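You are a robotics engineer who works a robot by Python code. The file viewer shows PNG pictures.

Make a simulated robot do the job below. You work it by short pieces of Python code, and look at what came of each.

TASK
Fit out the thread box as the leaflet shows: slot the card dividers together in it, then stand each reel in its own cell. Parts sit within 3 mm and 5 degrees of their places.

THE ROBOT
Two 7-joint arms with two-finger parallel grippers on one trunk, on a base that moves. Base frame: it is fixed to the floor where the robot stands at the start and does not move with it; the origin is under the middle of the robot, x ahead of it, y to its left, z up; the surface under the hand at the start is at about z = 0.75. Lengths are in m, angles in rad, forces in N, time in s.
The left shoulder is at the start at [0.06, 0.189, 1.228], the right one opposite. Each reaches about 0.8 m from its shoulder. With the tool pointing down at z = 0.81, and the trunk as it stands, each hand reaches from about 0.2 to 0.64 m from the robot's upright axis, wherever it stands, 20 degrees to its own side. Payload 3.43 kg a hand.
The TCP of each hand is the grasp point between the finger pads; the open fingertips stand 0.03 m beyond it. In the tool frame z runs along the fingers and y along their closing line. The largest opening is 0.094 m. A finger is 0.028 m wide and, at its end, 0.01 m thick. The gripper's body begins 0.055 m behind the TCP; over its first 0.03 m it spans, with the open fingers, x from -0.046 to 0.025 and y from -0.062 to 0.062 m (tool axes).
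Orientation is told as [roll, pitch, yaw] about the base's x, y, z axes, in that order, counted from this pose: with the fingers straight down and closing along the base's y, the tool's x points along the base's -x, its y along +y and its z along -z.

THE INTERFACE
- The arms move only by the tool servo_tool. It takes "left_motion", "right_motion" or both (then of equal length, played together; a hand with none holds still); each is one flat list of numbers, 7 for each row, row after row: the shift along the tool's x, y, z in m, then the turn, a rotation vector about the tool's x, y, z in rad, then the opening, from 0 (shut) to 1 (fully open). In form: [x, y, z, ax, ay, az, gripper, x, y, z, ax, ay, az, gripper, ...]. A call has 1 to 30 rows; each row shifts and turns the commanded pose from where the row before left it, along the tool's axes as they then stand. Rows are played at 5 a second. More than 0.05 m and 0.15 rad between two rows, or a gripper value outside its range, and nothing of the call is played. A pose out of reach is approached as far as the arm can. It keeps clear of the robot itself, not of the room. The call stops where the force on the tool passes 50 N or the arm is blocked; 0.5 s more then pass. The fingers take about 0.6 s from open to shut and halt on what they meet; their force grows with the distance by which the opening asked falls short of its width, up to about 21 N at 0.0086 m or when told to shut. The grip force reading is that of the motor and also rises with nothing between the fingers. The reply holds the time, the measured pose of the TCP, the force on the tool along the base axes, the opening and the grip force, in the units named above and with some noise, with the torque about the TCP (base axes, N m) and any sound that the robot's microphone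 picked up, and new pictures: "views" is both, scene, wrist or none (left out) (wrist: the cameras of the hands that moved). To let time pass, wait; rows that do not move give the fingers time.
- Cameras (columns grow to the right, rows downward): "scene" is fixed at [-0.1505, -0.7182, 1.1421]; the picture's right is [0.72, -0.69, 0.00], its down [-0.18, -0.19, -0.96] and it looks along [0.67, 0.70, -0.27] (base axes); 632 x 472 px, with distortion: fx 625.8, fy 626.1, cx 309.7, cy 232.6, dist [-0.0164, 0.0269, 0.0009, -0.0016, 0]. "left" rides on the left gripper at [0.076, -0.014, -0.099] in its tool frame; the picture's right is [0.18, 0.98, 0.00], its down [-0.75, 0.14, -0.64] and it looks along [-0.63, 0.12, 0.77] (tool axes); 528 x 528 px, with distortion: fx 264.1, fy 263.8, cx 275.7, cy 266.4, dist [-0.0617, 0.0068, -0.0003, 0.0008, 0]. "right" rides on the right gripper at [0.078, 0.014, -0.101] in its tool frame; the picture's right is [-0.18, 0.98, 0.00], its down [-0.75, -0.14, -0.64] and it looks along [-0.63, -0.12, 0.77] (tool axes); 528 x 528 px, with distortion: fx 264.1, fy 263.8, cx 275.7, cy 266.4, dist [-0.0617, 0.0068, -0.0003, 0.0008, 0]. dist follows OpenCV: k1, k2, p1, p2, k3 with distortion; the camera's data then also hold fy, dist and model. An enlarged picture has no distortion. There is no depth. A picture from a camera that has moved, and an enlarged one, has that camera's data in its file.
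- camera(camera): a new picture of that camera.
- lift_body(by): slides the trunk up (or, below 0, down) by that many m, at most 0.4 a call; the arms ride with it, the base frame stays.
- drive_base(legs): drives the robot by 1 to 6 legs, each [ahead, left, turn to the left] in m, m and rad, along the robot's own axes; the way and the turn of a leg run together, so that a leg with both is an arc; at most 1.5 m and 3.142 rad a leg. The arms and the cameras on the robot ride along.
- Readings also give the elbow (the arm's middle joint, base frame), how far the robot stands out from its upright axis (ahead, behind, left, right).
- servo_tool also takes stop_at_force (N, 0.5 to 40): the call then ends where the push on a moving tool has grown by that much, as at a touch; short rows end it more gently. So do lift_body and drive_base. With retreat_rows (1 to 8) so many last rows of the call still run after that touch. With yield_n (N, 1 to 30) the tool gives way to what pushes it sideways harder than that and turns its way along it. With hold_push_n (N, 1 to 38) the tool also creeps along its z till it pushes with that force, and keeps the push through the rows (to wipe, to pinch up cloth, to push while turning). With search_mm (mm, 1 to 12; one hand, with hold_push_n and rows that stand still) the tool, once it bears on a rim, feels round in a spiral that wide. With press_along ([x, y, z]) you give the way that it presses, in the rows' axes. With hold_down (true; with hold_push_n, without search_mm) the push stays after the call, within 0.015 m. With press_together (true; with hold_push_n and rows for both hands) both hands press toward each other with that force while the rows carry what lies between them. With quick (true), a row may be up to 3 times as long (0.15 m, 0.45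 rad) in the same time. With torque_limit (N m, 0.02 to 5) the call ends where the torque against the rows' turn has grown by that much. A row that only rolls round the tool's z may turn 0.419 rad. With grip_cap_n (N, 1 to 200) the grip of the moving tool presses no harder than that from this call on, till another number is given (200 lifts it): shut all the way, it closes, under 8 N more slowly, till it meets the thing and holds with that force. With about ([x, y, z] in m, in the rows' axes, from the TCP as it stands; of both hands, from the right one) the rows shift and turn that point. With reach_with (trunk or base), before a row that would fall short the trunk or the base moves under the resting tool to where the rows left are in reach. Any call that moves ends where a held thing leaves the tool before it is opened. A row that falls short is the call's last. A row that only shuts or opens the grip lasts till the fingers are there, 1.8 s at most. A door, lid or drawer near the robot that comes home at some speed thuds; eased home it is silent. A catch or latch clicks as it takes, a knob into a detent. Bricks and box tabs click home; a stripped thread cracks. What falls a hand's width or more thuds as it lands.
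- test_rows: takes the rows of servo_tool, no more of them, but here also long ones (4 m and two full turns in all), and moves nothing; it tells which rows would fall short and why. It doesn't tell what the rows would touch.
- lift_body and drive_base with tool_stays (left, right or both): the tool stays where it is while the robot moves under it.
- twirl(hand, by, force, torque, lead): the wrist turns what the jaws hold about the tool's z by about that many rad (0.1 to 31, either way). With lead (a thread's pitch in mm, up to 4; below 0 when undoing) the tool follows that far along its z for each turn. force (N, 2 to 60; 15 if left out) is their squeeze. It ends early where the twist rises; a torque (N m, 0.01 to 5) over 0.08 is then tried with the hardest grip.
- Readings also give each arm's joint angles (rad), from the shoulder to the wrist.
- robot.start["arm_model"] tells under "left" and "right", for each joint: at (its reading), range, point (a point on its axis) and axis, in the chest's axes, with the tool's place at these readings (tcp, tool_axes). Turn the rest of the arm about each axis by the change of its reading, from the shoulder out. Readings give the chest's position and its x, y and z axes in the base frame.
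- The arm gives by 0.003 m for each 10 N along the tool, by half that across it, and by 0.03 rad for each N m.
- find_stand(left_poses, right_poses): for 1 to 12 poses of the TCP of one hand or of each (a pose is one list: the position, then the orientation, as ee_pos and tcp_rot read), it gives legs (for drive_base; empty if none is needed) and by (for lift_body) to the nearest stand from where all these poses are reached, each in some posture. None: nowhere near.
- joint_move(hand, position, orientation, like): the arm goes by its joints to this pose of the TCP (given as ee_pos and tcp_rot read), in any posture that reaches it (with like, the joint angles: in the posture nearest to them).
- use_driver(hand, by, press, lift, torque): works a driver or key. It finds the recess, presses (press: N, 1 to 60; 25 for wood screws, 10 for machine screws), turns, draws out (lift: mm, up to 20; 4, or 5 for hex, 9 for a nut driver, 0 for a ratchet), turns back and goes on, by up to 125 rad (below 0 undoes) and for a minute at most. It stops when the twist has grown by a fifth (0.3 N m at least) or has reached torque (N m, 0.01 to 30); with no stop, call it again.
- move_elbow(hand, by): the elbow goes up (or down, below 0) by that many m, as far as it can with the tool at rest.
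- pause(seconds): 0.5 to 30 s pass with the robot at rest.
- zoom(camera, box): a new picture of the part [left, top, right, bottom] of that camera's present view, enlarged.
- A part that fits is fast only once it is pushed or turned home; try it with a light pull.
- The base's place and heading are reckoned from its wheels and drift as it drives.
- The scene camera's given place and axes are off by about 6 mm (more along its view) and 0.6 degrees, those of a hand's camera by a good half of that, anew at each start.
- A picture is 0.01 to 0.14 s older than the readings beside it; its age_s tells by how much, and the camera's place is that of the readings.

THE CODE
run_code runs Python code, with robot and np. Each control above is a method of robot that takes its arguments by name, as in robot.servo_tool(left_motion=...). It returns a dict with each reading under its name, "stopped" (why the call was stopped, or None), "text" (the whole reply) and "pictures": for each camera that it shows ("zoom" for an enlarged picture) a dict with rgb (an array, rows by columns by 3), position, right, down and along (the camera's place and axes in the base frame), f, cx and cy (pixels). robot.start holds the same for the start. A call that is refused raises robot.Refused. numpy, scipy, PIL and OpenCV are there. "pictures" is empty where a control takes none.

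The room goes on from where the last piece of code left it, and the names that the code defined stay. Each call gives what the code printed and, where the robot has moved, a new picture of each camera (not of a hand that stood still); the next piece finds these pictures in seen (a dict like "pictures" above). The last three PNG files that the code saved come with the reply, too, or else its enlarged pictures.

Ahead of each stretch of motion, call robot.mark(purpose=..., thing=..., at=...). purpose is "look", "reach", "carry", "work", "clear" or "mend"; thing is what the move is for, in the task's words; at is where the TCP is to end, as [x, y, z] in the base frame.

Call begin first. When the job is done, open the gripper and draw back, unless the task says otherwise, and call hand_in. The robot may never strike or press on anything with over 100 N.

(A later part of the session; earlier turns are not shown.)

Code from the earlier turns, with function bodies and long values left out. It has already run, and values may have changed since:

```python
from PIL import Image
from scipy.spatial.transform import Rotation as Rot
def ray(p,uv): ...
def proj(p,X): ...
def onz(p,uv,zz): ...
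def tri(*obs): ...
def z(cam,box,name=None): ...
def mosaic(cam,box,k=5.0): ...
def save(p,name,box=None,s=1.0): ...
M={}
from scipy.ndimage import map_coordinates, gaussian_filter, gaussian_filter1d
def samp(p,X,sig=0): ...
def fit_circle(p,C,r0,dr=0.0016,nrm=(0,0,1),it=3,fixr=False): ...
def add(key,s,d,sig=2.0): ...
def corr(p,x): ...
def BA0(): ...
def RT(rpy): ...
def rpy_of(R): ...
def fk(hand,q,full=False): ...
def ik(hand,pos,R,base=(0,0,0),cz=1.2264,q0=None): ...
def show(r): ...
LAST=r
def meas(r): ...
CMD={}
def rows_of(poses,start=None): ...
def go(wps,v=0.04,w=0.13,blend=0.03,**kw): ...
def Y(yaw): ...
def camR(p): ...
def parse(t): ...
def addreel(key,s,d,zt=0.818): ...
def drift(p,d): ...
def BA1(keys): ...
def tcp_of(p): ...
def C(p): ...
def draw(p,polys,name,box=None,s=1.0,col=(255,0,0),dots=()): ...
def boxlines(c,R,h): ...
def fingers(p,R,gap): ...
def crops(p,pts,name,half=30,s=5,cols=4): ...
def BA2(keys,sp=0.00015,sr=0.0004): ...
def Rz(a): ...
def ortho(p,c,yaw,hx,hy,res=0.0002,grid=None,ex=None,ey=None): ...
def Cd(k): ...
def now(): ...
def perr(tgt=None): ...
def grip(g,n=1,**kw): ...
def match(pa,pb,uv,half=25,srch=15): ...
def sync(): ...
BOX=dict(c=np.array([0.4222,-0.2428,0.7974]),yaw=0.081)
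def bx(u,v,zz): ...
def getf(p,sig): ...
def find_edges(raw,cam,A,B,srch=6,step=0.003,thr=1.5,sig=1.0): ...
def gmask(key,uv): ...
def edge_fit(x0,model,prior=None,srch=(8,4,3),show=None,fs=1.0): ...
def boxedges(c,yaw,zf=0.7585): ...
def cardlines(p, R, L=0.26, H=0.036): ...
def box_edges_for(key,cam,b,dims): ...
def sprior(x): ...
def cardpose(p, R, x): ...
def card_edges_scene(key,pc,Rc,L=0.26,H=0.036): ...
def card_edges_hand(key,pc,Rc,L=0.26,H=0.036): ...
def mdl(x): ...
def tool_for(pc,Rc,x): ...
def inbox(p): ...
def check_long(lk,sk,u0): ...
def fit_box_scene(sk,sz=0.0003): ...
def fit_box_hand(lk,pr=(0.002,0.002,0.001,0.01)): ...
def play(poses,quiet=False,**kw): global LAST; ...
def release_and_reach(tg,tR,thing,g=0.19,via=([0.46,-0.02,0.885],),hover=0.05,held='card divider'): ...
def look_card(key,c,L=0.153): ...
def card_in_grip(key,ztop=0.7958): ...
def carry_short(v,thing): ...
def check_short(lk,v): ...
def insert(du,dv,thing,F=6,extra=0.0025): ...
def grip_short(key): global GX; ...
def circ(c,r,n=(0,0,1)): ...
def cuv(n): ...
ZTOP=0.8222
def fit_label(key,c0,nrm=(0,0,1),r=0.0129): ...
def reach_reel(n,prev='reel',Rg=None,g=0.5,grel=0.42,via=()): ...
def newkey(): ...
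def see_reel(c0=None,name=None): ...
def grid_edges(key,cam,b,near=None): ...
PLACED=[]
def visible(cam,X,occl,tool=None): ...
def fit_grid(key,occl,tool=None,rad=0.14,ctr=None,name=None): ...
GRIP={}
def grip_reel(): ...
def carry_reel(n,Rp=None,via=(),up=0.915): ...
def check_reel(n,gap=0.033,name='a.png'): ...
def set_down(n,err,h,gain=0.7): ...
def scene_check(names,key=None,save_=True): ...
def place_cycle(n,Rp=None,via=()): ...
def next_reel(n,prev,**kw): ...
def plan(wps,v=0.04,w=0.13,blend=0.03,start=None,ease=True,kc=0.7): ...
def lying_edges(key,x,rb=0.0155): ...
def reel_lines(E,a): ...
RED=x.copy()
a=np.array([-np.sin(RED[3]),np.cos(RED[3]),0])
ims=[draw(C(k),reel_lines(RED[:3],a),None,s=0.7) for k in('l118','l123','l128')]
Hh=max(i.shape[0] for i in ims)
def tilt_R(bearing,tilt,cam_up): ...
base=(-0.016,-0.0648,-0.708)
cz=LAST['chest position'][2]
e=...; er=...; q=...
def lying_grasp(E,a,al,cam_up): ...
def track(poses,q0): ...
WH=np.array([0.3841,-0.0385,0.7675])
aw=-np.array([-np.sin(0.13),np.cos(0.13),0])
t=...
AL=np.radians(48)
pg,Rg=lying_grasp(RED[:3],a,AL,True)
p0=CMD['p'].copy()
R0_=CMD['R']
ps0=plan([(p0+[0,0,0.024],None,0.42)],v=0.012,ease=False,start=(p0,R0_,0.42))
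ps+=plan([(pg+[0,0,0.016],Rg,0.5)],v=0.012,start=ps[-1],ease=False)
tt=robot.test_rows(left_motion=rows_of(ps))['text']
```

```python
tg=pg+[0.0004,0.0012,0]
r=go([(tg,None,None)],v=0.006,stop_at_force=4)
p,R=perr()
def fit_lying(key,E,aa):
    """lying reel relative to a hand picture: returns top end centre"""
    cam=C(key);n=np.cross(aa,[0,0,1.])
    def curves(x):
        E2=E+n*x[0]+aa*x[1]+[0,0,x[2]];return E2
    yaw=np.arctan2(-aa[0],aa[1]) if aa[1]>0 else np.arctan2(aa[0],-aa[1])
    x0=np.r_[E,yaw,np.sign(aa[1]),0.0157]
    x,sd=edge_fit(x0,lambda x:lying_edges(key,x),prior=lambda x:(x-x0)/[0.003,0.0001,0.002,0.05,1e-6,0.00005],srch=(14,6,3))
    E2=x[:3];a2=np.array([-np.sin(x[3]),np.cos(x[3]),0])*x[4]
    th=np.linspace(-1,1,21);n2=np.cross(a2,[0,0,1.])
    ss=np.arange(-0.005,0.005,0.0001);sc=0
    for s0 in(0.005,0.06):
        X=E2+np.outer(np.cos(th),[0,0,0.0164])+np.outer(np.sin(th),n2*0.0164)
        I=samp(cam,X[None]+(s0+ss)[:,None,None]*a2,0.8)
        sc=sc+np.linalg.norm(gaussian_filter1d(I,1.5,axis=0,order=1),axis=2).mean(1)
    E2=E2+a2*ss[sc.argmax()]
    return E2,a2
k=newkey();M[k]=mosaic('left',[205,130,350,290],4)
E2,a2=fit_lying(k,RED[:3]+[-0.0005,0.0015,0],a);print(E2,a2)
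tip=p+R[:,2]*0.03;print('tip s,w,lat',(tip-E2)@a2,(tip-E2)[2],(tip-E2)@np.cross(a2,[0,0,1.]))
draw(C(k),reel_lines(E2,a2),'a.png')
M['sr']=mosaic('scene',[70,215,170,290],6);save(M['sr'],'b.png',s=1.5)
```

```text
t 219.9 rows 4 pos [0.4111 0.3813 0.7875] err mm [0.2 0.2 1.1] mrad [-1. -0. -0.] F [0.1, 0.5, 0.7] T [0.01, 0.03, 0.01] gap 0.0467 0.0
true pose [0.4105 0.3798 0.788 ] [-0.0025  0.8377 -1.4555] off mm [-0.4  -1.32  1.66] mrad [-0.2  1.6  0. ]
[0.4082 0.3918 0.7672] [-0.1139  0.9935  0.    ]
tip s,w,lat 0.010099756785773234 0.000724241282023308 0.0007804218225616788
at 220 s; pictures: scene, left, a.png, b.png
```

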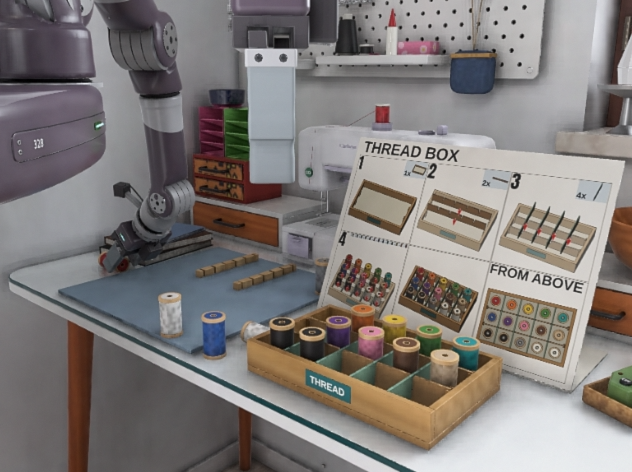

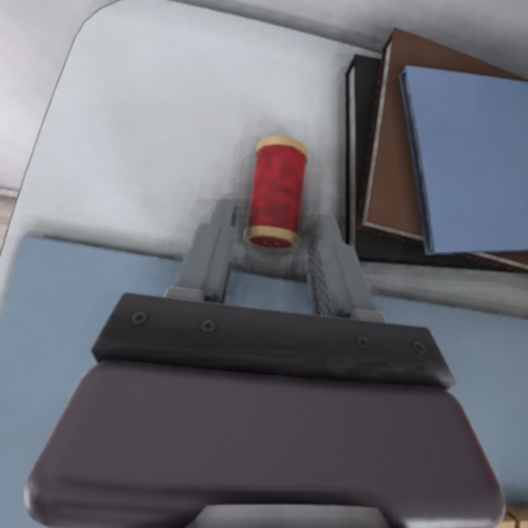

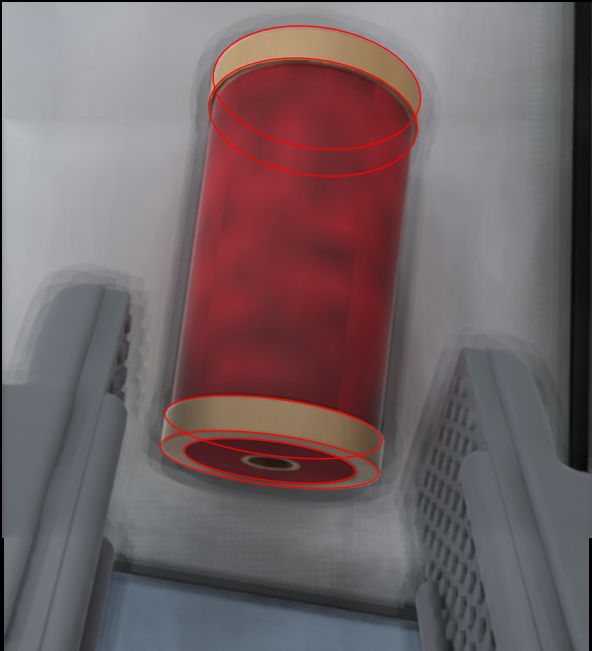

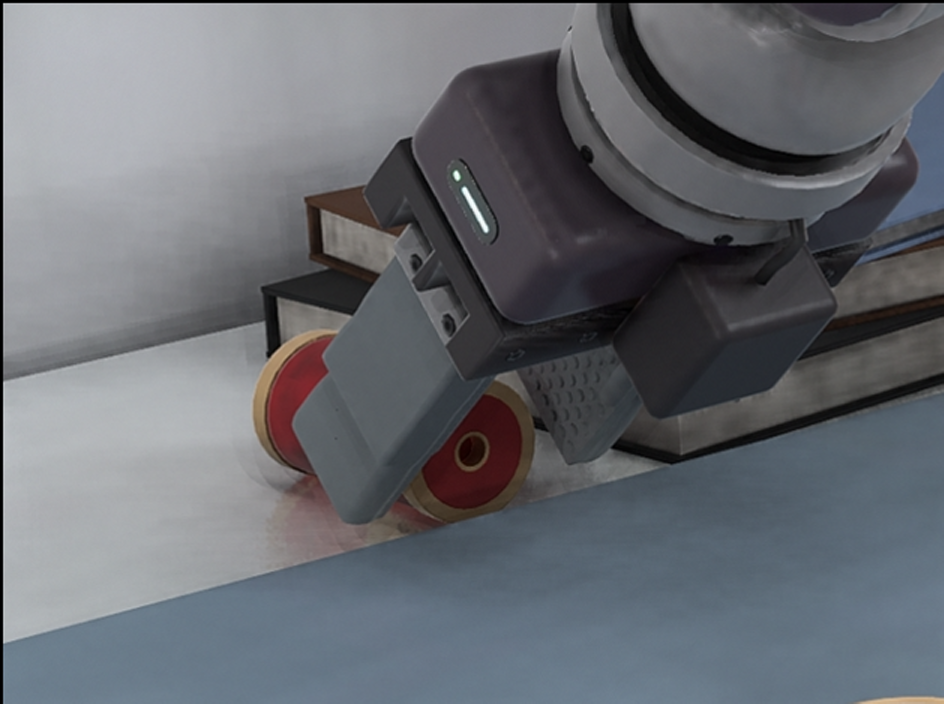

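```python
t2=CMD['p']+[-0.0002,0.0006,-0.002]
r=play([(t2,CMD['R'],0.43),(t2,CMD['R'],0.40),(t2,CMD['R'],0.0)])
p,R=perr()
k=newkey();M[k]=mosaic('left',[205,120,350,290],4)
E2,a2=fit_lying(k,E2,a2);print(E2,a2)
tip=p+R[:,2]*0.03;print('tip s,w,lat',(tip-E2)@a2,(tip-E2)[2],(tip-E2)@np.cross(a2,[0,0,1.]))
GRIP['t']=R.T@(E2-p);GRIP['ax']=R.T@a2;print(GRIP)
draw(C(k),reel_lines(E2,a2),'a.png');KG=k
```

```text
t 221.2 rows 3 pos [0.4106 0.3815 0.7853] err mm [-0.1 -0.2  0.9] mrad [1. 4. 2.] F [1.2, -0.7, 0.4] T [0.03, -0.02, -0.02] gap 0.0314 20.8
true pose [0.4103 0.3811 0.7859] [-0.0044  0.8383 -1.4563] off mm [-0.38 -0.57  1.55] mrad [0.2 3.  0.7]
[0.4093 0.3878 0.7665] [-0.1285  0.9917  0.    ]
tip s,w,lat 0.01553303441966014 -0.0006953646837949412 0.0003336119499529843
{'t': array([-0.0099, -0.0002,  0.018 ]), 'ax': array([ 0.6687, -0.0111,  0.7435]), 'tp': array([ 0.4742, -0.2381,  0.8354])}
at 221 s; pictures: scene, left, a.png
```

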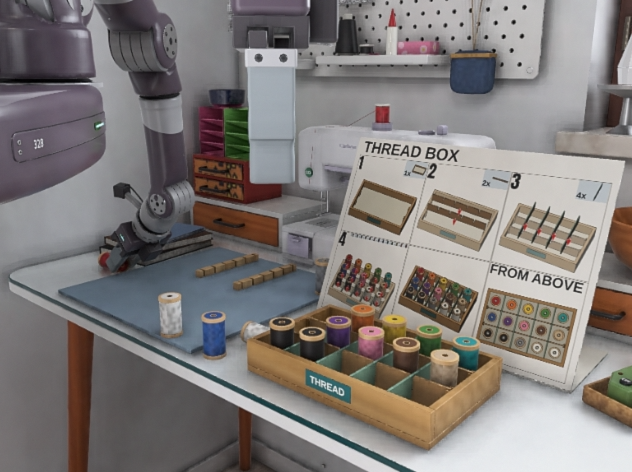

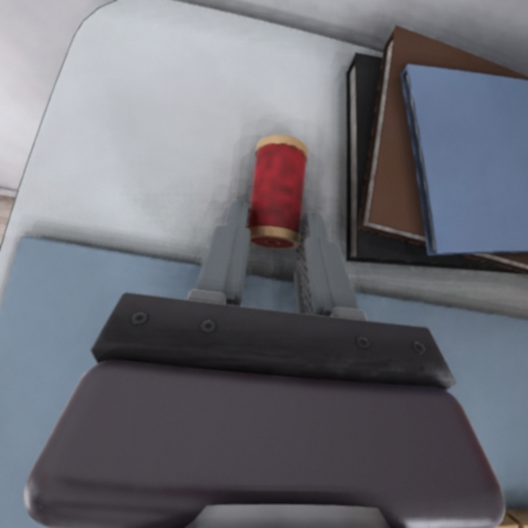

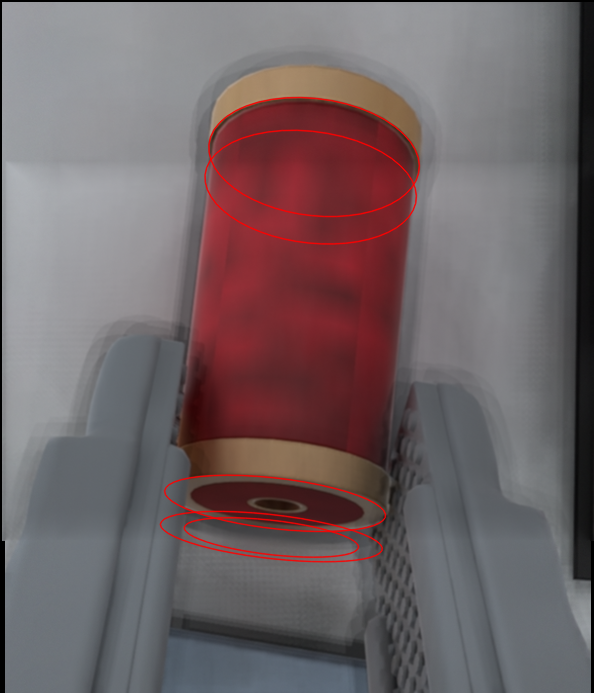

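```python
def fit_lying(key,E,aa):
    cam=C(key)
    yaw=np.arctan2(-aa[0],aa[1]) if aa[1]>0 else np.arctan2(aa[0],-aa[1])
    x0=np.r_[E,yaw,np.sign(aa[1]),0.0157]
    x,sd=edge_fit(x0,lambda x:lying_edges(key,x),prior=lambda x:(x-x0)/[0.003,0.0001,0.002,0.05,1e-6,0.00005],srch=(14,6,3))
    E2=x[:3];a2=np.array([-np.sin(x[3]),np.cos(x[3]),0])*x[4]
    th=np.linspace(-0.9,0.9,21);n2=np.cross(a2,[0,0,1.])
    ss=np.arange(-0.004,0.004,0.0001);sc=0
    for s0 in(0,0.005,0.055,0.06):
        X=E2+np.outer(np.cos(th),[0,0,0.0164])+np.outer(np.sin(th),n2*0.0164)
        I=samp(cam,X[None]+(s0+ss)[:,None,None]*a2,0.8)
        sc=sc+np.linalg.norm(gaussian_filter1d(I,2,axis=0,order=1),axis=2).mean(1)
    return E2+a2*ss[sc.argmax()],a2
E2,a2=fit_lying(KG,E2+a2*0.005,a2);p,R=tcp_of(M[KG]);tip=p+R[:,2]*0.03
print('tip s,w,lat',(tip-E2)@a2,(tip-E2)[2],(tip-E2)@np.cross(a2,[0,0,1.]))
GRIP['t']=R.T@(E2-p);GRIP['ax']=R.T@a2;print(GRIP)
draw(C(KG),reel_lines(E2,a2),'c.png')
def upright(Rp):
    v=Rp@GRIP['ax'];v/=np.linalg.norm(v);c=np.cross(v,[0,0,-1.]);return Rot.from_rotvec(c).as_matrix()@Rp
Rp=upright(tilt_R(-1.49,np.pi/2-AL,False))
tp=bx(*cuv('red'),ZTOP)-Rp@GRIP['t'];p0=CMD['p'].copy()
ps=plan([(p0+[0,0,0.012],None,None)],v=0.012,ease=False)
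ps+=plan([(p0+[0,0,0.115],None,None),(tp+[0,0,0.085],Rp,None),(tp+[0,0,0.032],Rp,None)],v=0.036,blend=0.02,start=ps[-1],ease=False)
ps+=plan([(tp+[0,0,0.010],Rp,None)],v=0.011,start=ps[-1],ease=False)
tt=robot.test_rows(left_motion=rows_of(ps))['text'];print(len(ps),tp,tt)
print('lowest reel point',[round(min((pp+RR@(GRIP['t']+GRIP['ax']*s))[2] for s in(0,0.06)),3) for pp,RR,g in ps])
if 'every row' in tt and 0.009<(tip-E2)@a2<0.0125:
    robot.mark(purpose='carry',thing='red reel',at=list(tp))
    r=play(ps[:6],quiet=True) if False else None
    r=play(ps);perr();print(r['left_joint angles'])
    k=newkey();M[k]=mosaic('left',[70,60,470,310],3);p,R=tcp_of(M[k]);KP=k
    draw(C(k),reel_lines(p+R@GRIP['t'],R@GRIP['ax'])+[np.array(e) for e in grid_edges(k,C(k),np.r_[BOX['c'],BOX['yaw']])],'a.png')
    M['sr']=mosaic('scene',[275,265,380,345],6);draw(C('sr'),reel_lines(p+R@GRIP['t'],R@GRIP['ax'])[:2],'b.png',s=1.5)
```

```text
tip s,w,lat 0.010432632702566084 -0.0006046371824225405 0.00032958905908438434
{'t': array([-0.0065, -0.0002,  0.0218]), 'ax': array([ 0.6687, -0.0102,  0.7435]), 'tp': array([ 0.4742, -0.2381,  0.8354])}
23 [ 0.464  -0.1131  0.8341] every row is in reach
lowest reel point [np.float64(0.777), np.float64(0.813), np.float64(0.849), np.float64(0.871), np.float64(0.877), np.float64(0.872), np.float64(0.866), np.float64(0.86), np.float64(0.855), np.float64(0.85), np.float64(0.847), np.float64(0.844), np.float64(0.842), np.float64(0.841), np.float64(0.84), np.float64(0.841), np.float64(0.843), np.float64(0.845), np.float64(0.842), np.float64(0.828), np.float64(0.794), np.float64(0.783), np.float64(0.772)]
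t 226.2 rows 23 pos [ 0.4655 -0.1135  0.8425] err mm [ 1.5 -0.4 -1.6] mrad [ 1. -0.  0.] F [0.1, -0.4, 0.2] T [-0.02, -0.01, 0.03] gap 0.0314 21.6
true pose [ 0.4637 -0.1141  0.8442] [ 0.016  -0.7307 -1.4997] off mm [-0.36 -1.03  0.11] mrad [ 1.8 -1.6  1. ]
[0.653, 1.309, 0.073, 1.941, -1.23, -0.775, -0.278]
at 226 s; pictures: scene, left, c.png, a.png, b.png
```

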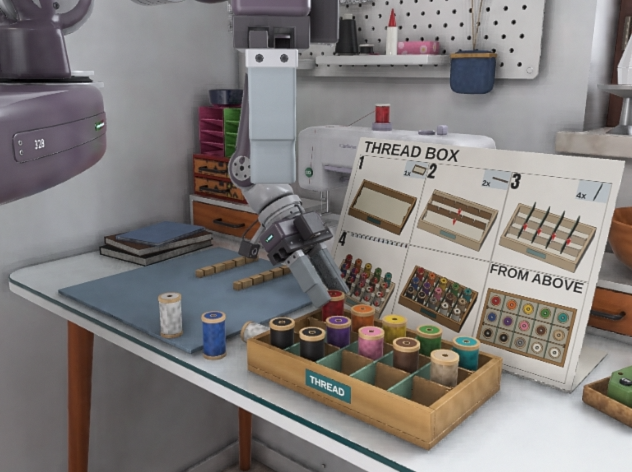

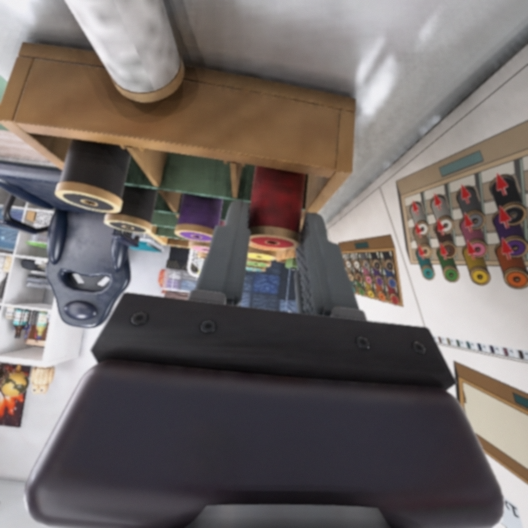

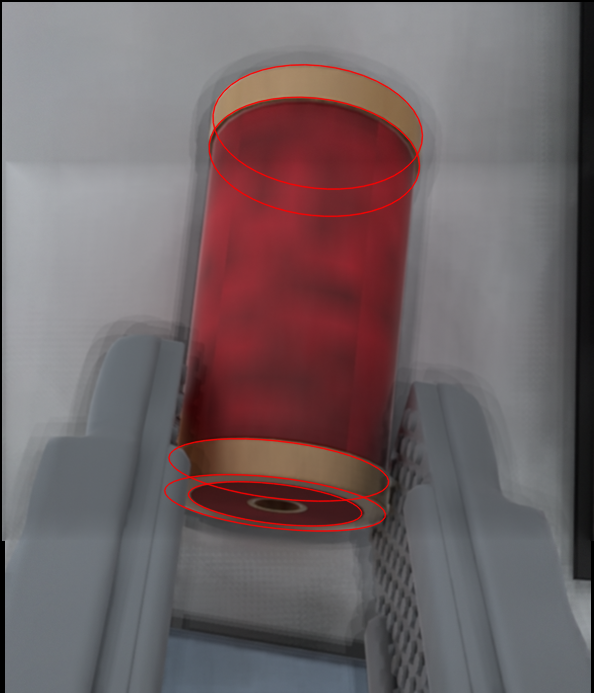

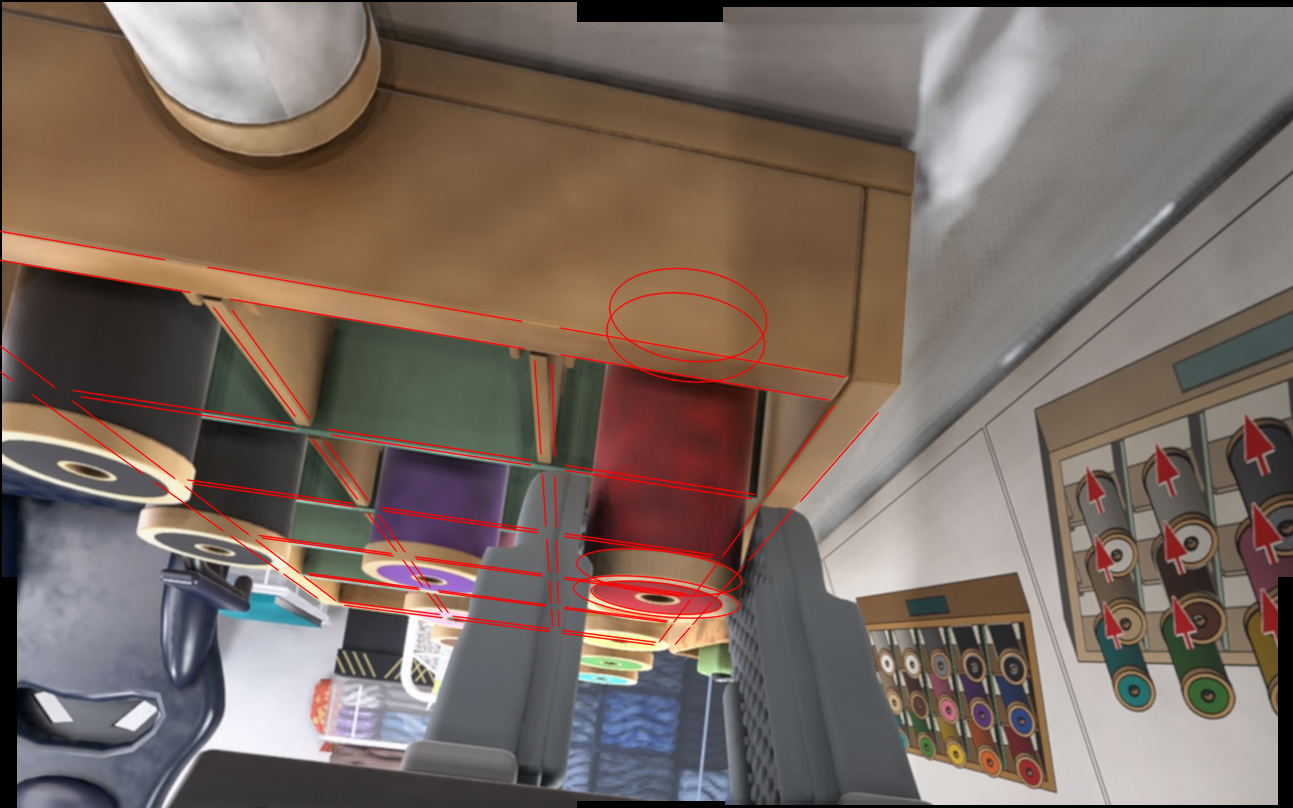

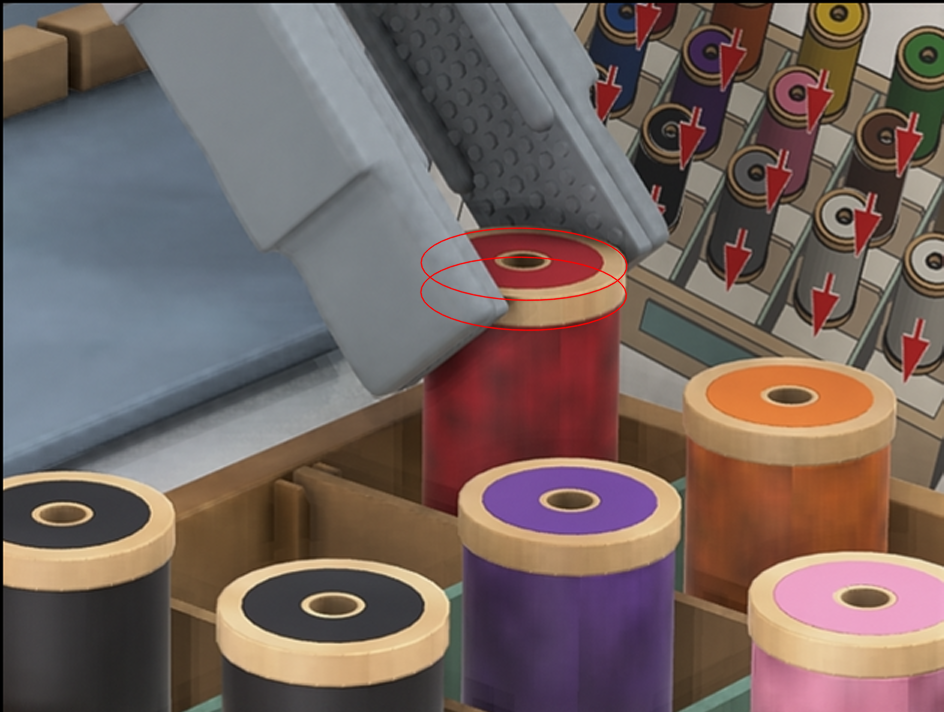

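```python
def fit_hole(key,c0,nrm=(0,0,1)):
    cam=C(key);uv=proj(cam,c0)[0];im=getf(M[key],1.0).mean(2)
    u,v=int(uv[0]),int(uv[1]);sub=M[key]['rgb'][v-14:v+15,u-30:u+31]
    return uv
def check_tilted(n,sbox,name='a.png'):
    k=newkey();M[k]=mosaic('left',[70,60,470,310],3);p,R=tcp_of(M[k]);top=p+R@GRIP['t'];ax=R@GRIP['ax']
    b=fit_grid(k,[bx(*cuv(m),ZTOP) for m in PLACED]+[top],(p,R,0.033),ctr=top,name=name)
    f=lambda X:Rz(b[3]).T@(X-b[:3]);e_h=f(top+ax*0.0598)[:2]-cuv(n);h=f(top+ax*0.0598)[2]+0.0365
    e_p=inbox(top+ax*0.0598)[:2]-cuv(n)
    M['sr']=mosaic('scene',sbox,6);cam=C('sr')
    c,rr,e=fit_circle(cam,top,0.0129,dr=0.0018,it=4,fixr=True)
    c1,rr1,e1=fit_circle(cam,c,0.0042,dr=0.001,it=3)
    al=(top-cam['position'])*[1,1,0];al/=np.linalg.norm(al);ac=np.array([al[1],-al[0],0]);t0=bx(*cuv(n),top[2])
    print(n,'by pose',(e_p*1000).round(1),'by hand view',(e_h*1000).round(1),'h',round(h*1000,1),'| scene across',round((c-t0)@ac*1000,1),round((c1-t0)@ac*1000,1),'hand view across',round(Rz(BOX['yaw'])[:2,:2]@e_h@ac[:2]*1000,1),'scene along',round((c-t0)@al*1000,1),'fit',round(e*1000,2))
    draw(cam,[circ(c,0.0129)],'b.png',s=1.2)
    return e_h,h,e_p
e_h,h,e_p=check_tilted('red',[275,265,380,345])
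```

```text
grid fit mm/mrad [-0.88  0.43  0.44 -1.16] n 112 / 123 mad 0.47
red by pose [-0.3 -0.9] by hand view [ 0.4 -1.3] h 9.6 | scene across 0.3 -0.3 hand view across 1.3 scene along 0.4 fit 0.11
at 226 s; pictures: a.png, b.png
```

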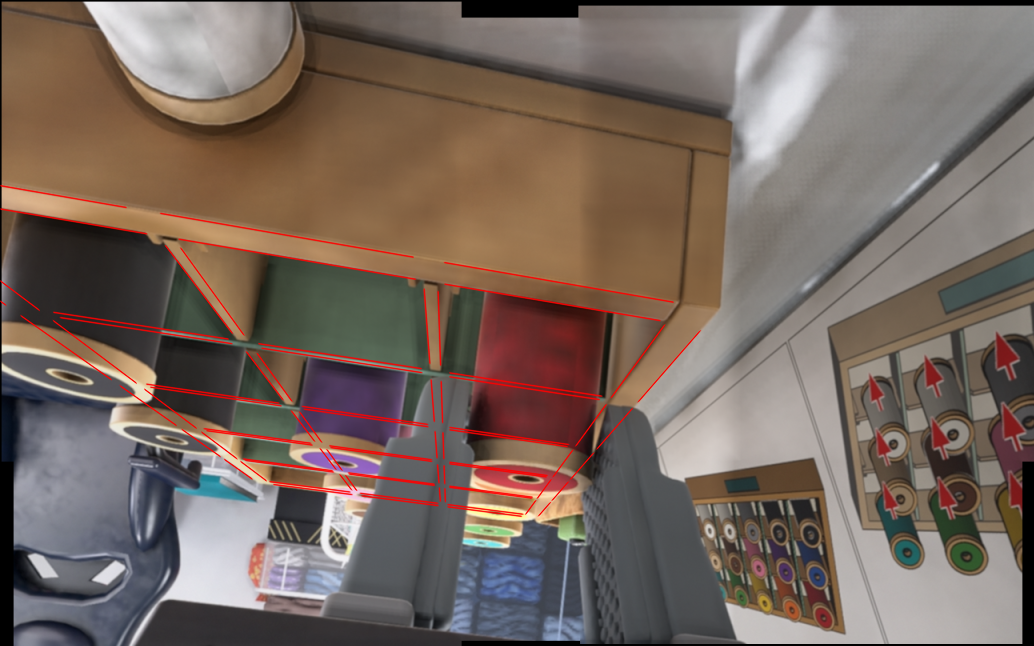

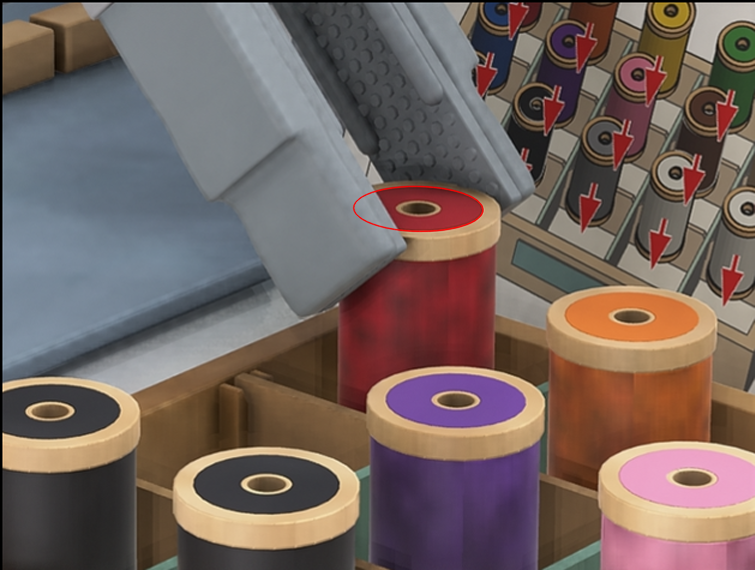

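```python
r=set_down('red',np.array([0.0003,-0.0005]),0.0098);perr()
e_h,h,e_p=check_tilted('red',[275,265,380,345])
```

```text
t 227.7 rows 4 pos [ 0.4654 -0.1136  0.8326] err mm [ 1.5 -0.7  2.3] mrad [ 1. -0.  0.] F [-0.3, -1.3, 0.6] T [-0.03, -0.07, 0.02] gap 0.0314 21.3
    ["stopped in row 4 (left hand): the force on the tool changed by as much as was asked; the commanded pose now lies on the row's line, as far along as the tool got"]
true pose [ 0.4636 -0.1133  0.8346] [ 0.0151 -0.7291 -1.4993] off mm [-0.27 -0.39  1.97] mrad [ 3.4 -0.8  0.8]
grid fit mm/mrad [-1.46  1.49  0.13 -1.81] n 83 / 104 mad 0.31
red by pose [-0.3  0.1] by hand view [ 0.8 -1.4] h 0.3 | scene across 0.8 0.4 hand view across 1.6 scene along 0.4 fit 0.11
at 228 s; pictures: scene, left, a.png, b.png
```

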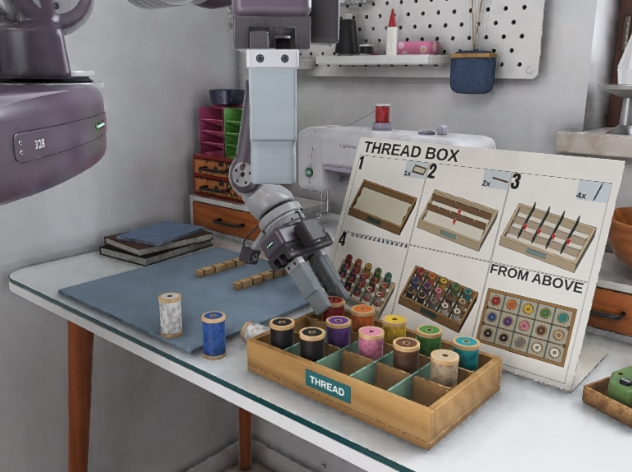

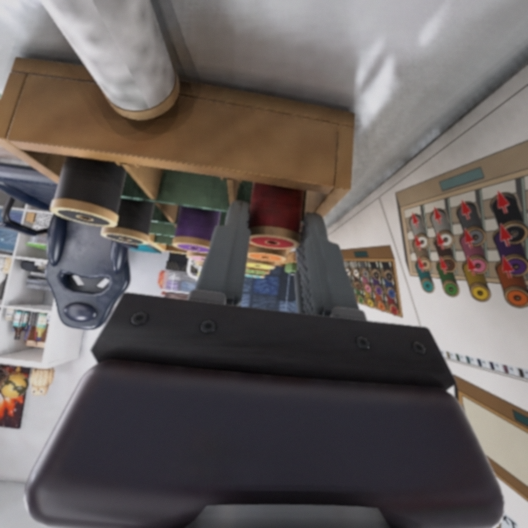

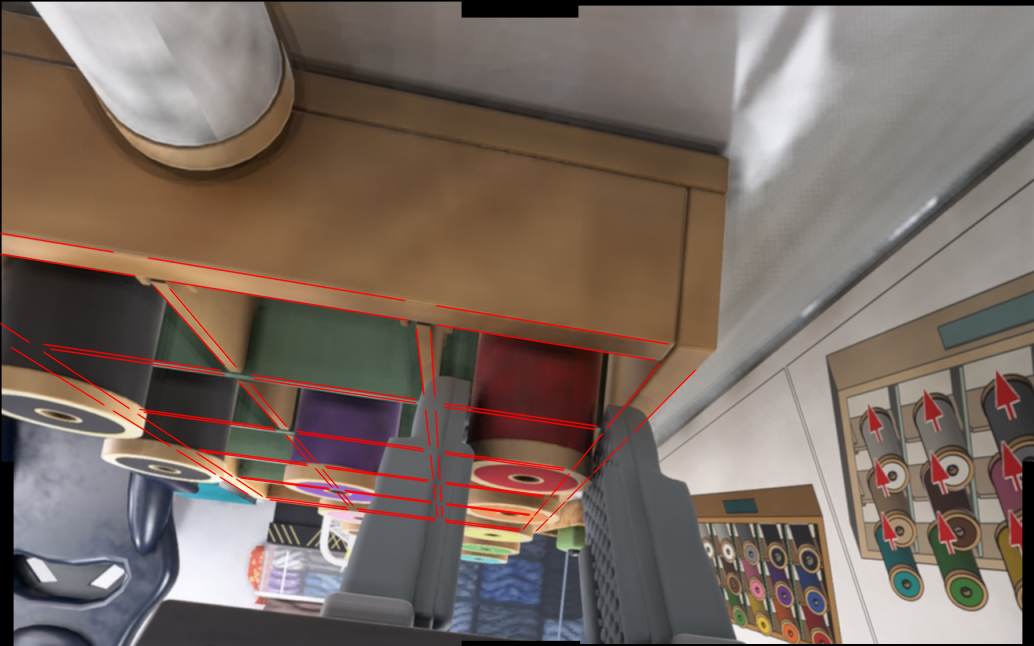

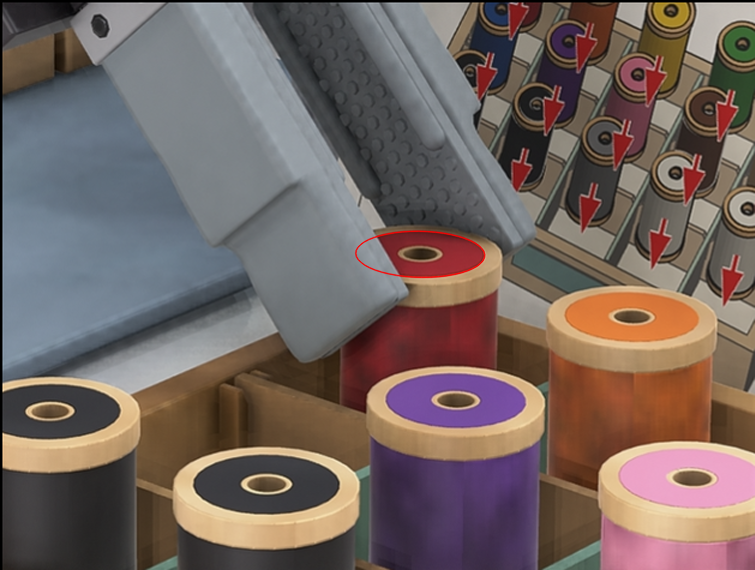

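```python
PLACED.append('red')
ok=next_reel('blue','red');print(ok,LAST['left_joint angles'])
scene_check(['yellow','red'])
kw2=newkey();M[kw2]=mosaic('left',[300,170,470,320],4);save(M[kw2],'a.png');print(kw2)
```

```text
t 231.9 rows 16 pos [ 0.325  -0.0402  0.8244] err mm [ 2.1 -2.3  1.3] mrad [ 1.  4. -2.] F [0.7, -0.5, 0.3] T [0.01, -0.01, -0.01] gap 0.0467 0.1
reel top in tool mm [ 1.6 -0.7 13.2] r 0.01297 fit 0.03 world [ 0.3231 -0.0375  0.8107]
True [0.286, 1.096, 0.424, 2.168, 0.0, -0.546, -0.278]
s150 box shift mm/mrad [ 0.38 -0.14 -0.    4.9 ]
   yellow uv err [-0.3 -0.3] across 0.1 along -0.4 r 12.99 fit 0.08
   red uv err [ 0.7 -0.3] across 0.7 along 0.3 r 12.89 fit 0.06
l151
at 232 s; pictures: scene, left, b.png, a.png
```

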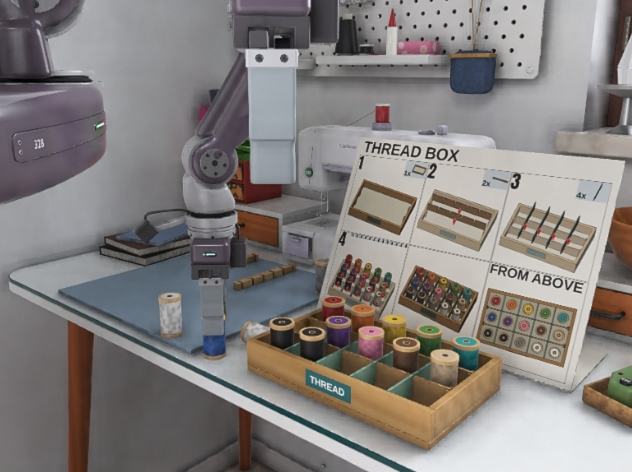

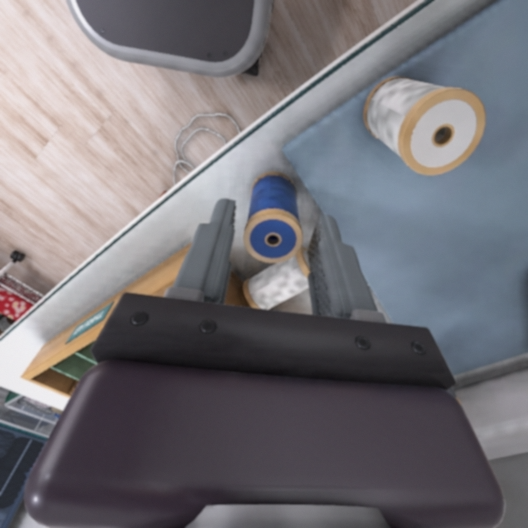

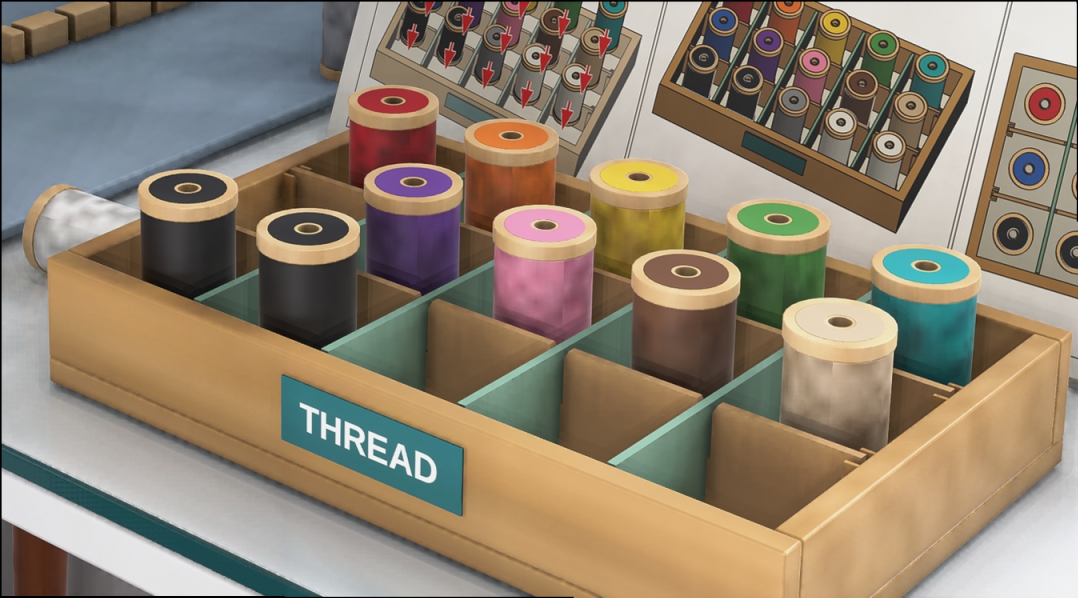

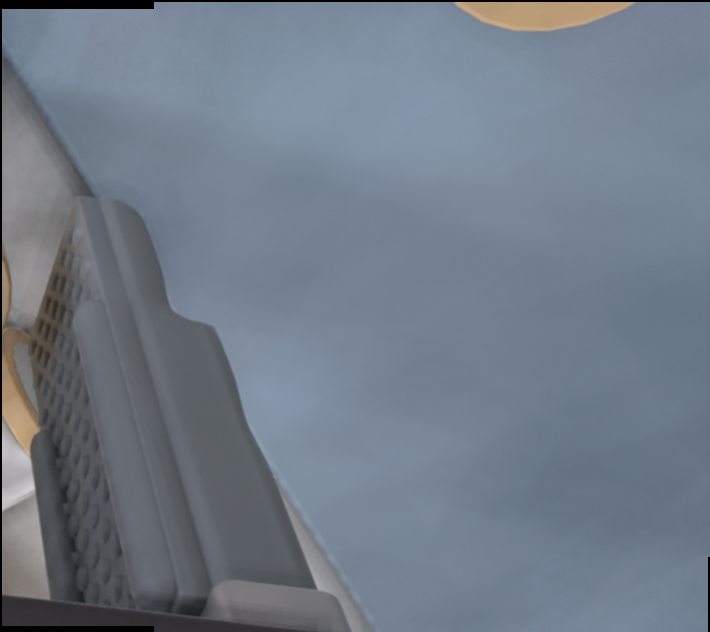

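```python
_play=play
def play(poses,**kw):
    if len(poses)>5:
        tt=robot.test_rows(left_motion=rows_of(poses[:30]))['text']
        if 'every row' not in tt: raise RuntimeError(tt)
    return _play(poses,**kw)
ok=place_cycle('blue') and next_reel('white1','blue');print(ok,LAST['left_joint angles'])
scene_check(PLACED[-1:])
```

```text
t 232.7 rows 1 pos [ 0.3253 -0.0405  0.8249] err mm [ 2.4 -2.6  1.8] mrad [ 1.  4. -2.] F [0.8, -0.9, -0.4] T [0.0, -0.02, 0.05] gap 0.0318 21.1
reel top in tool mm [ 1.1 -0.1 13.3] r 0.01287 fit 0.03 world [ 0.3228 -0.039   0.8115]
t 235.7 rows 12 pos [ 0.4146 -0.1367  0.8452] err mm [1.3 0.6 1.7] mrad [-0.  3. -2.] F [0.1, -0.5, -0.4] T [-0.01, 0.01, -0.03] gap 0.0318 20.8
grid fit mm/mrad [-1.71  0.43 -1.3  -0.12] n 128 / 151 mad 0.54
blue in tool [ 0.9 -0.1 13.5] fit 0.03 top err [0.9 0.4] bottom err [0.9 0.1] above floor 10.1
t 237.1 rows 4 pos [ 0.4149 -0.1374  0.8349] err mm [1.9 0.  5.6] mrad [-0.  3. -2.] F [0.0, -0.4, 0.2] T [0.02, -0.02, 0.0] gap 0.0318 21.3
    ["stopped in row 4 (left hand): the force on the tool changed by as much as was asked; the commanded pose now lies on the row's line, as far along as the tool got"]
grid fit mm/mrad [-0.61  0.37  0.45 -0.13] n 121 / 148 mad 0.52
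blue in tool [ 0.9 -0.1 13.5] fit 0.03 top err [ 0.1 -0.4] bottom err [ 0.1 -0.6] above floor -0.1
t 240.7 rows 13 pos [0.3084 0.0482 0.8332] err mm [ 0.6 -1.3  0.3] mrad [1. 1. 5.] F [0.1, -0.1, 0.9] T [0.02, -0.01, 0.02] gap 0.0467 0.1
reel top in tool mm [ 0.7  0.6 14. ] r 0.01271 fit 0.03 world [0.3079 0.0503 0.8181]
True [0.764, 1.018, 0.59, 2.18, 0.0, -0.646, -0.752]
s155 box shift mm/mrad [ 0.42 -0.09  0.    5.52]
   blue uv err [0.2 0.3] across -0.1 along 0.4 r 12.89 fit 0.06
at 241 s; pictures: scene, left, a.png, b.png
```

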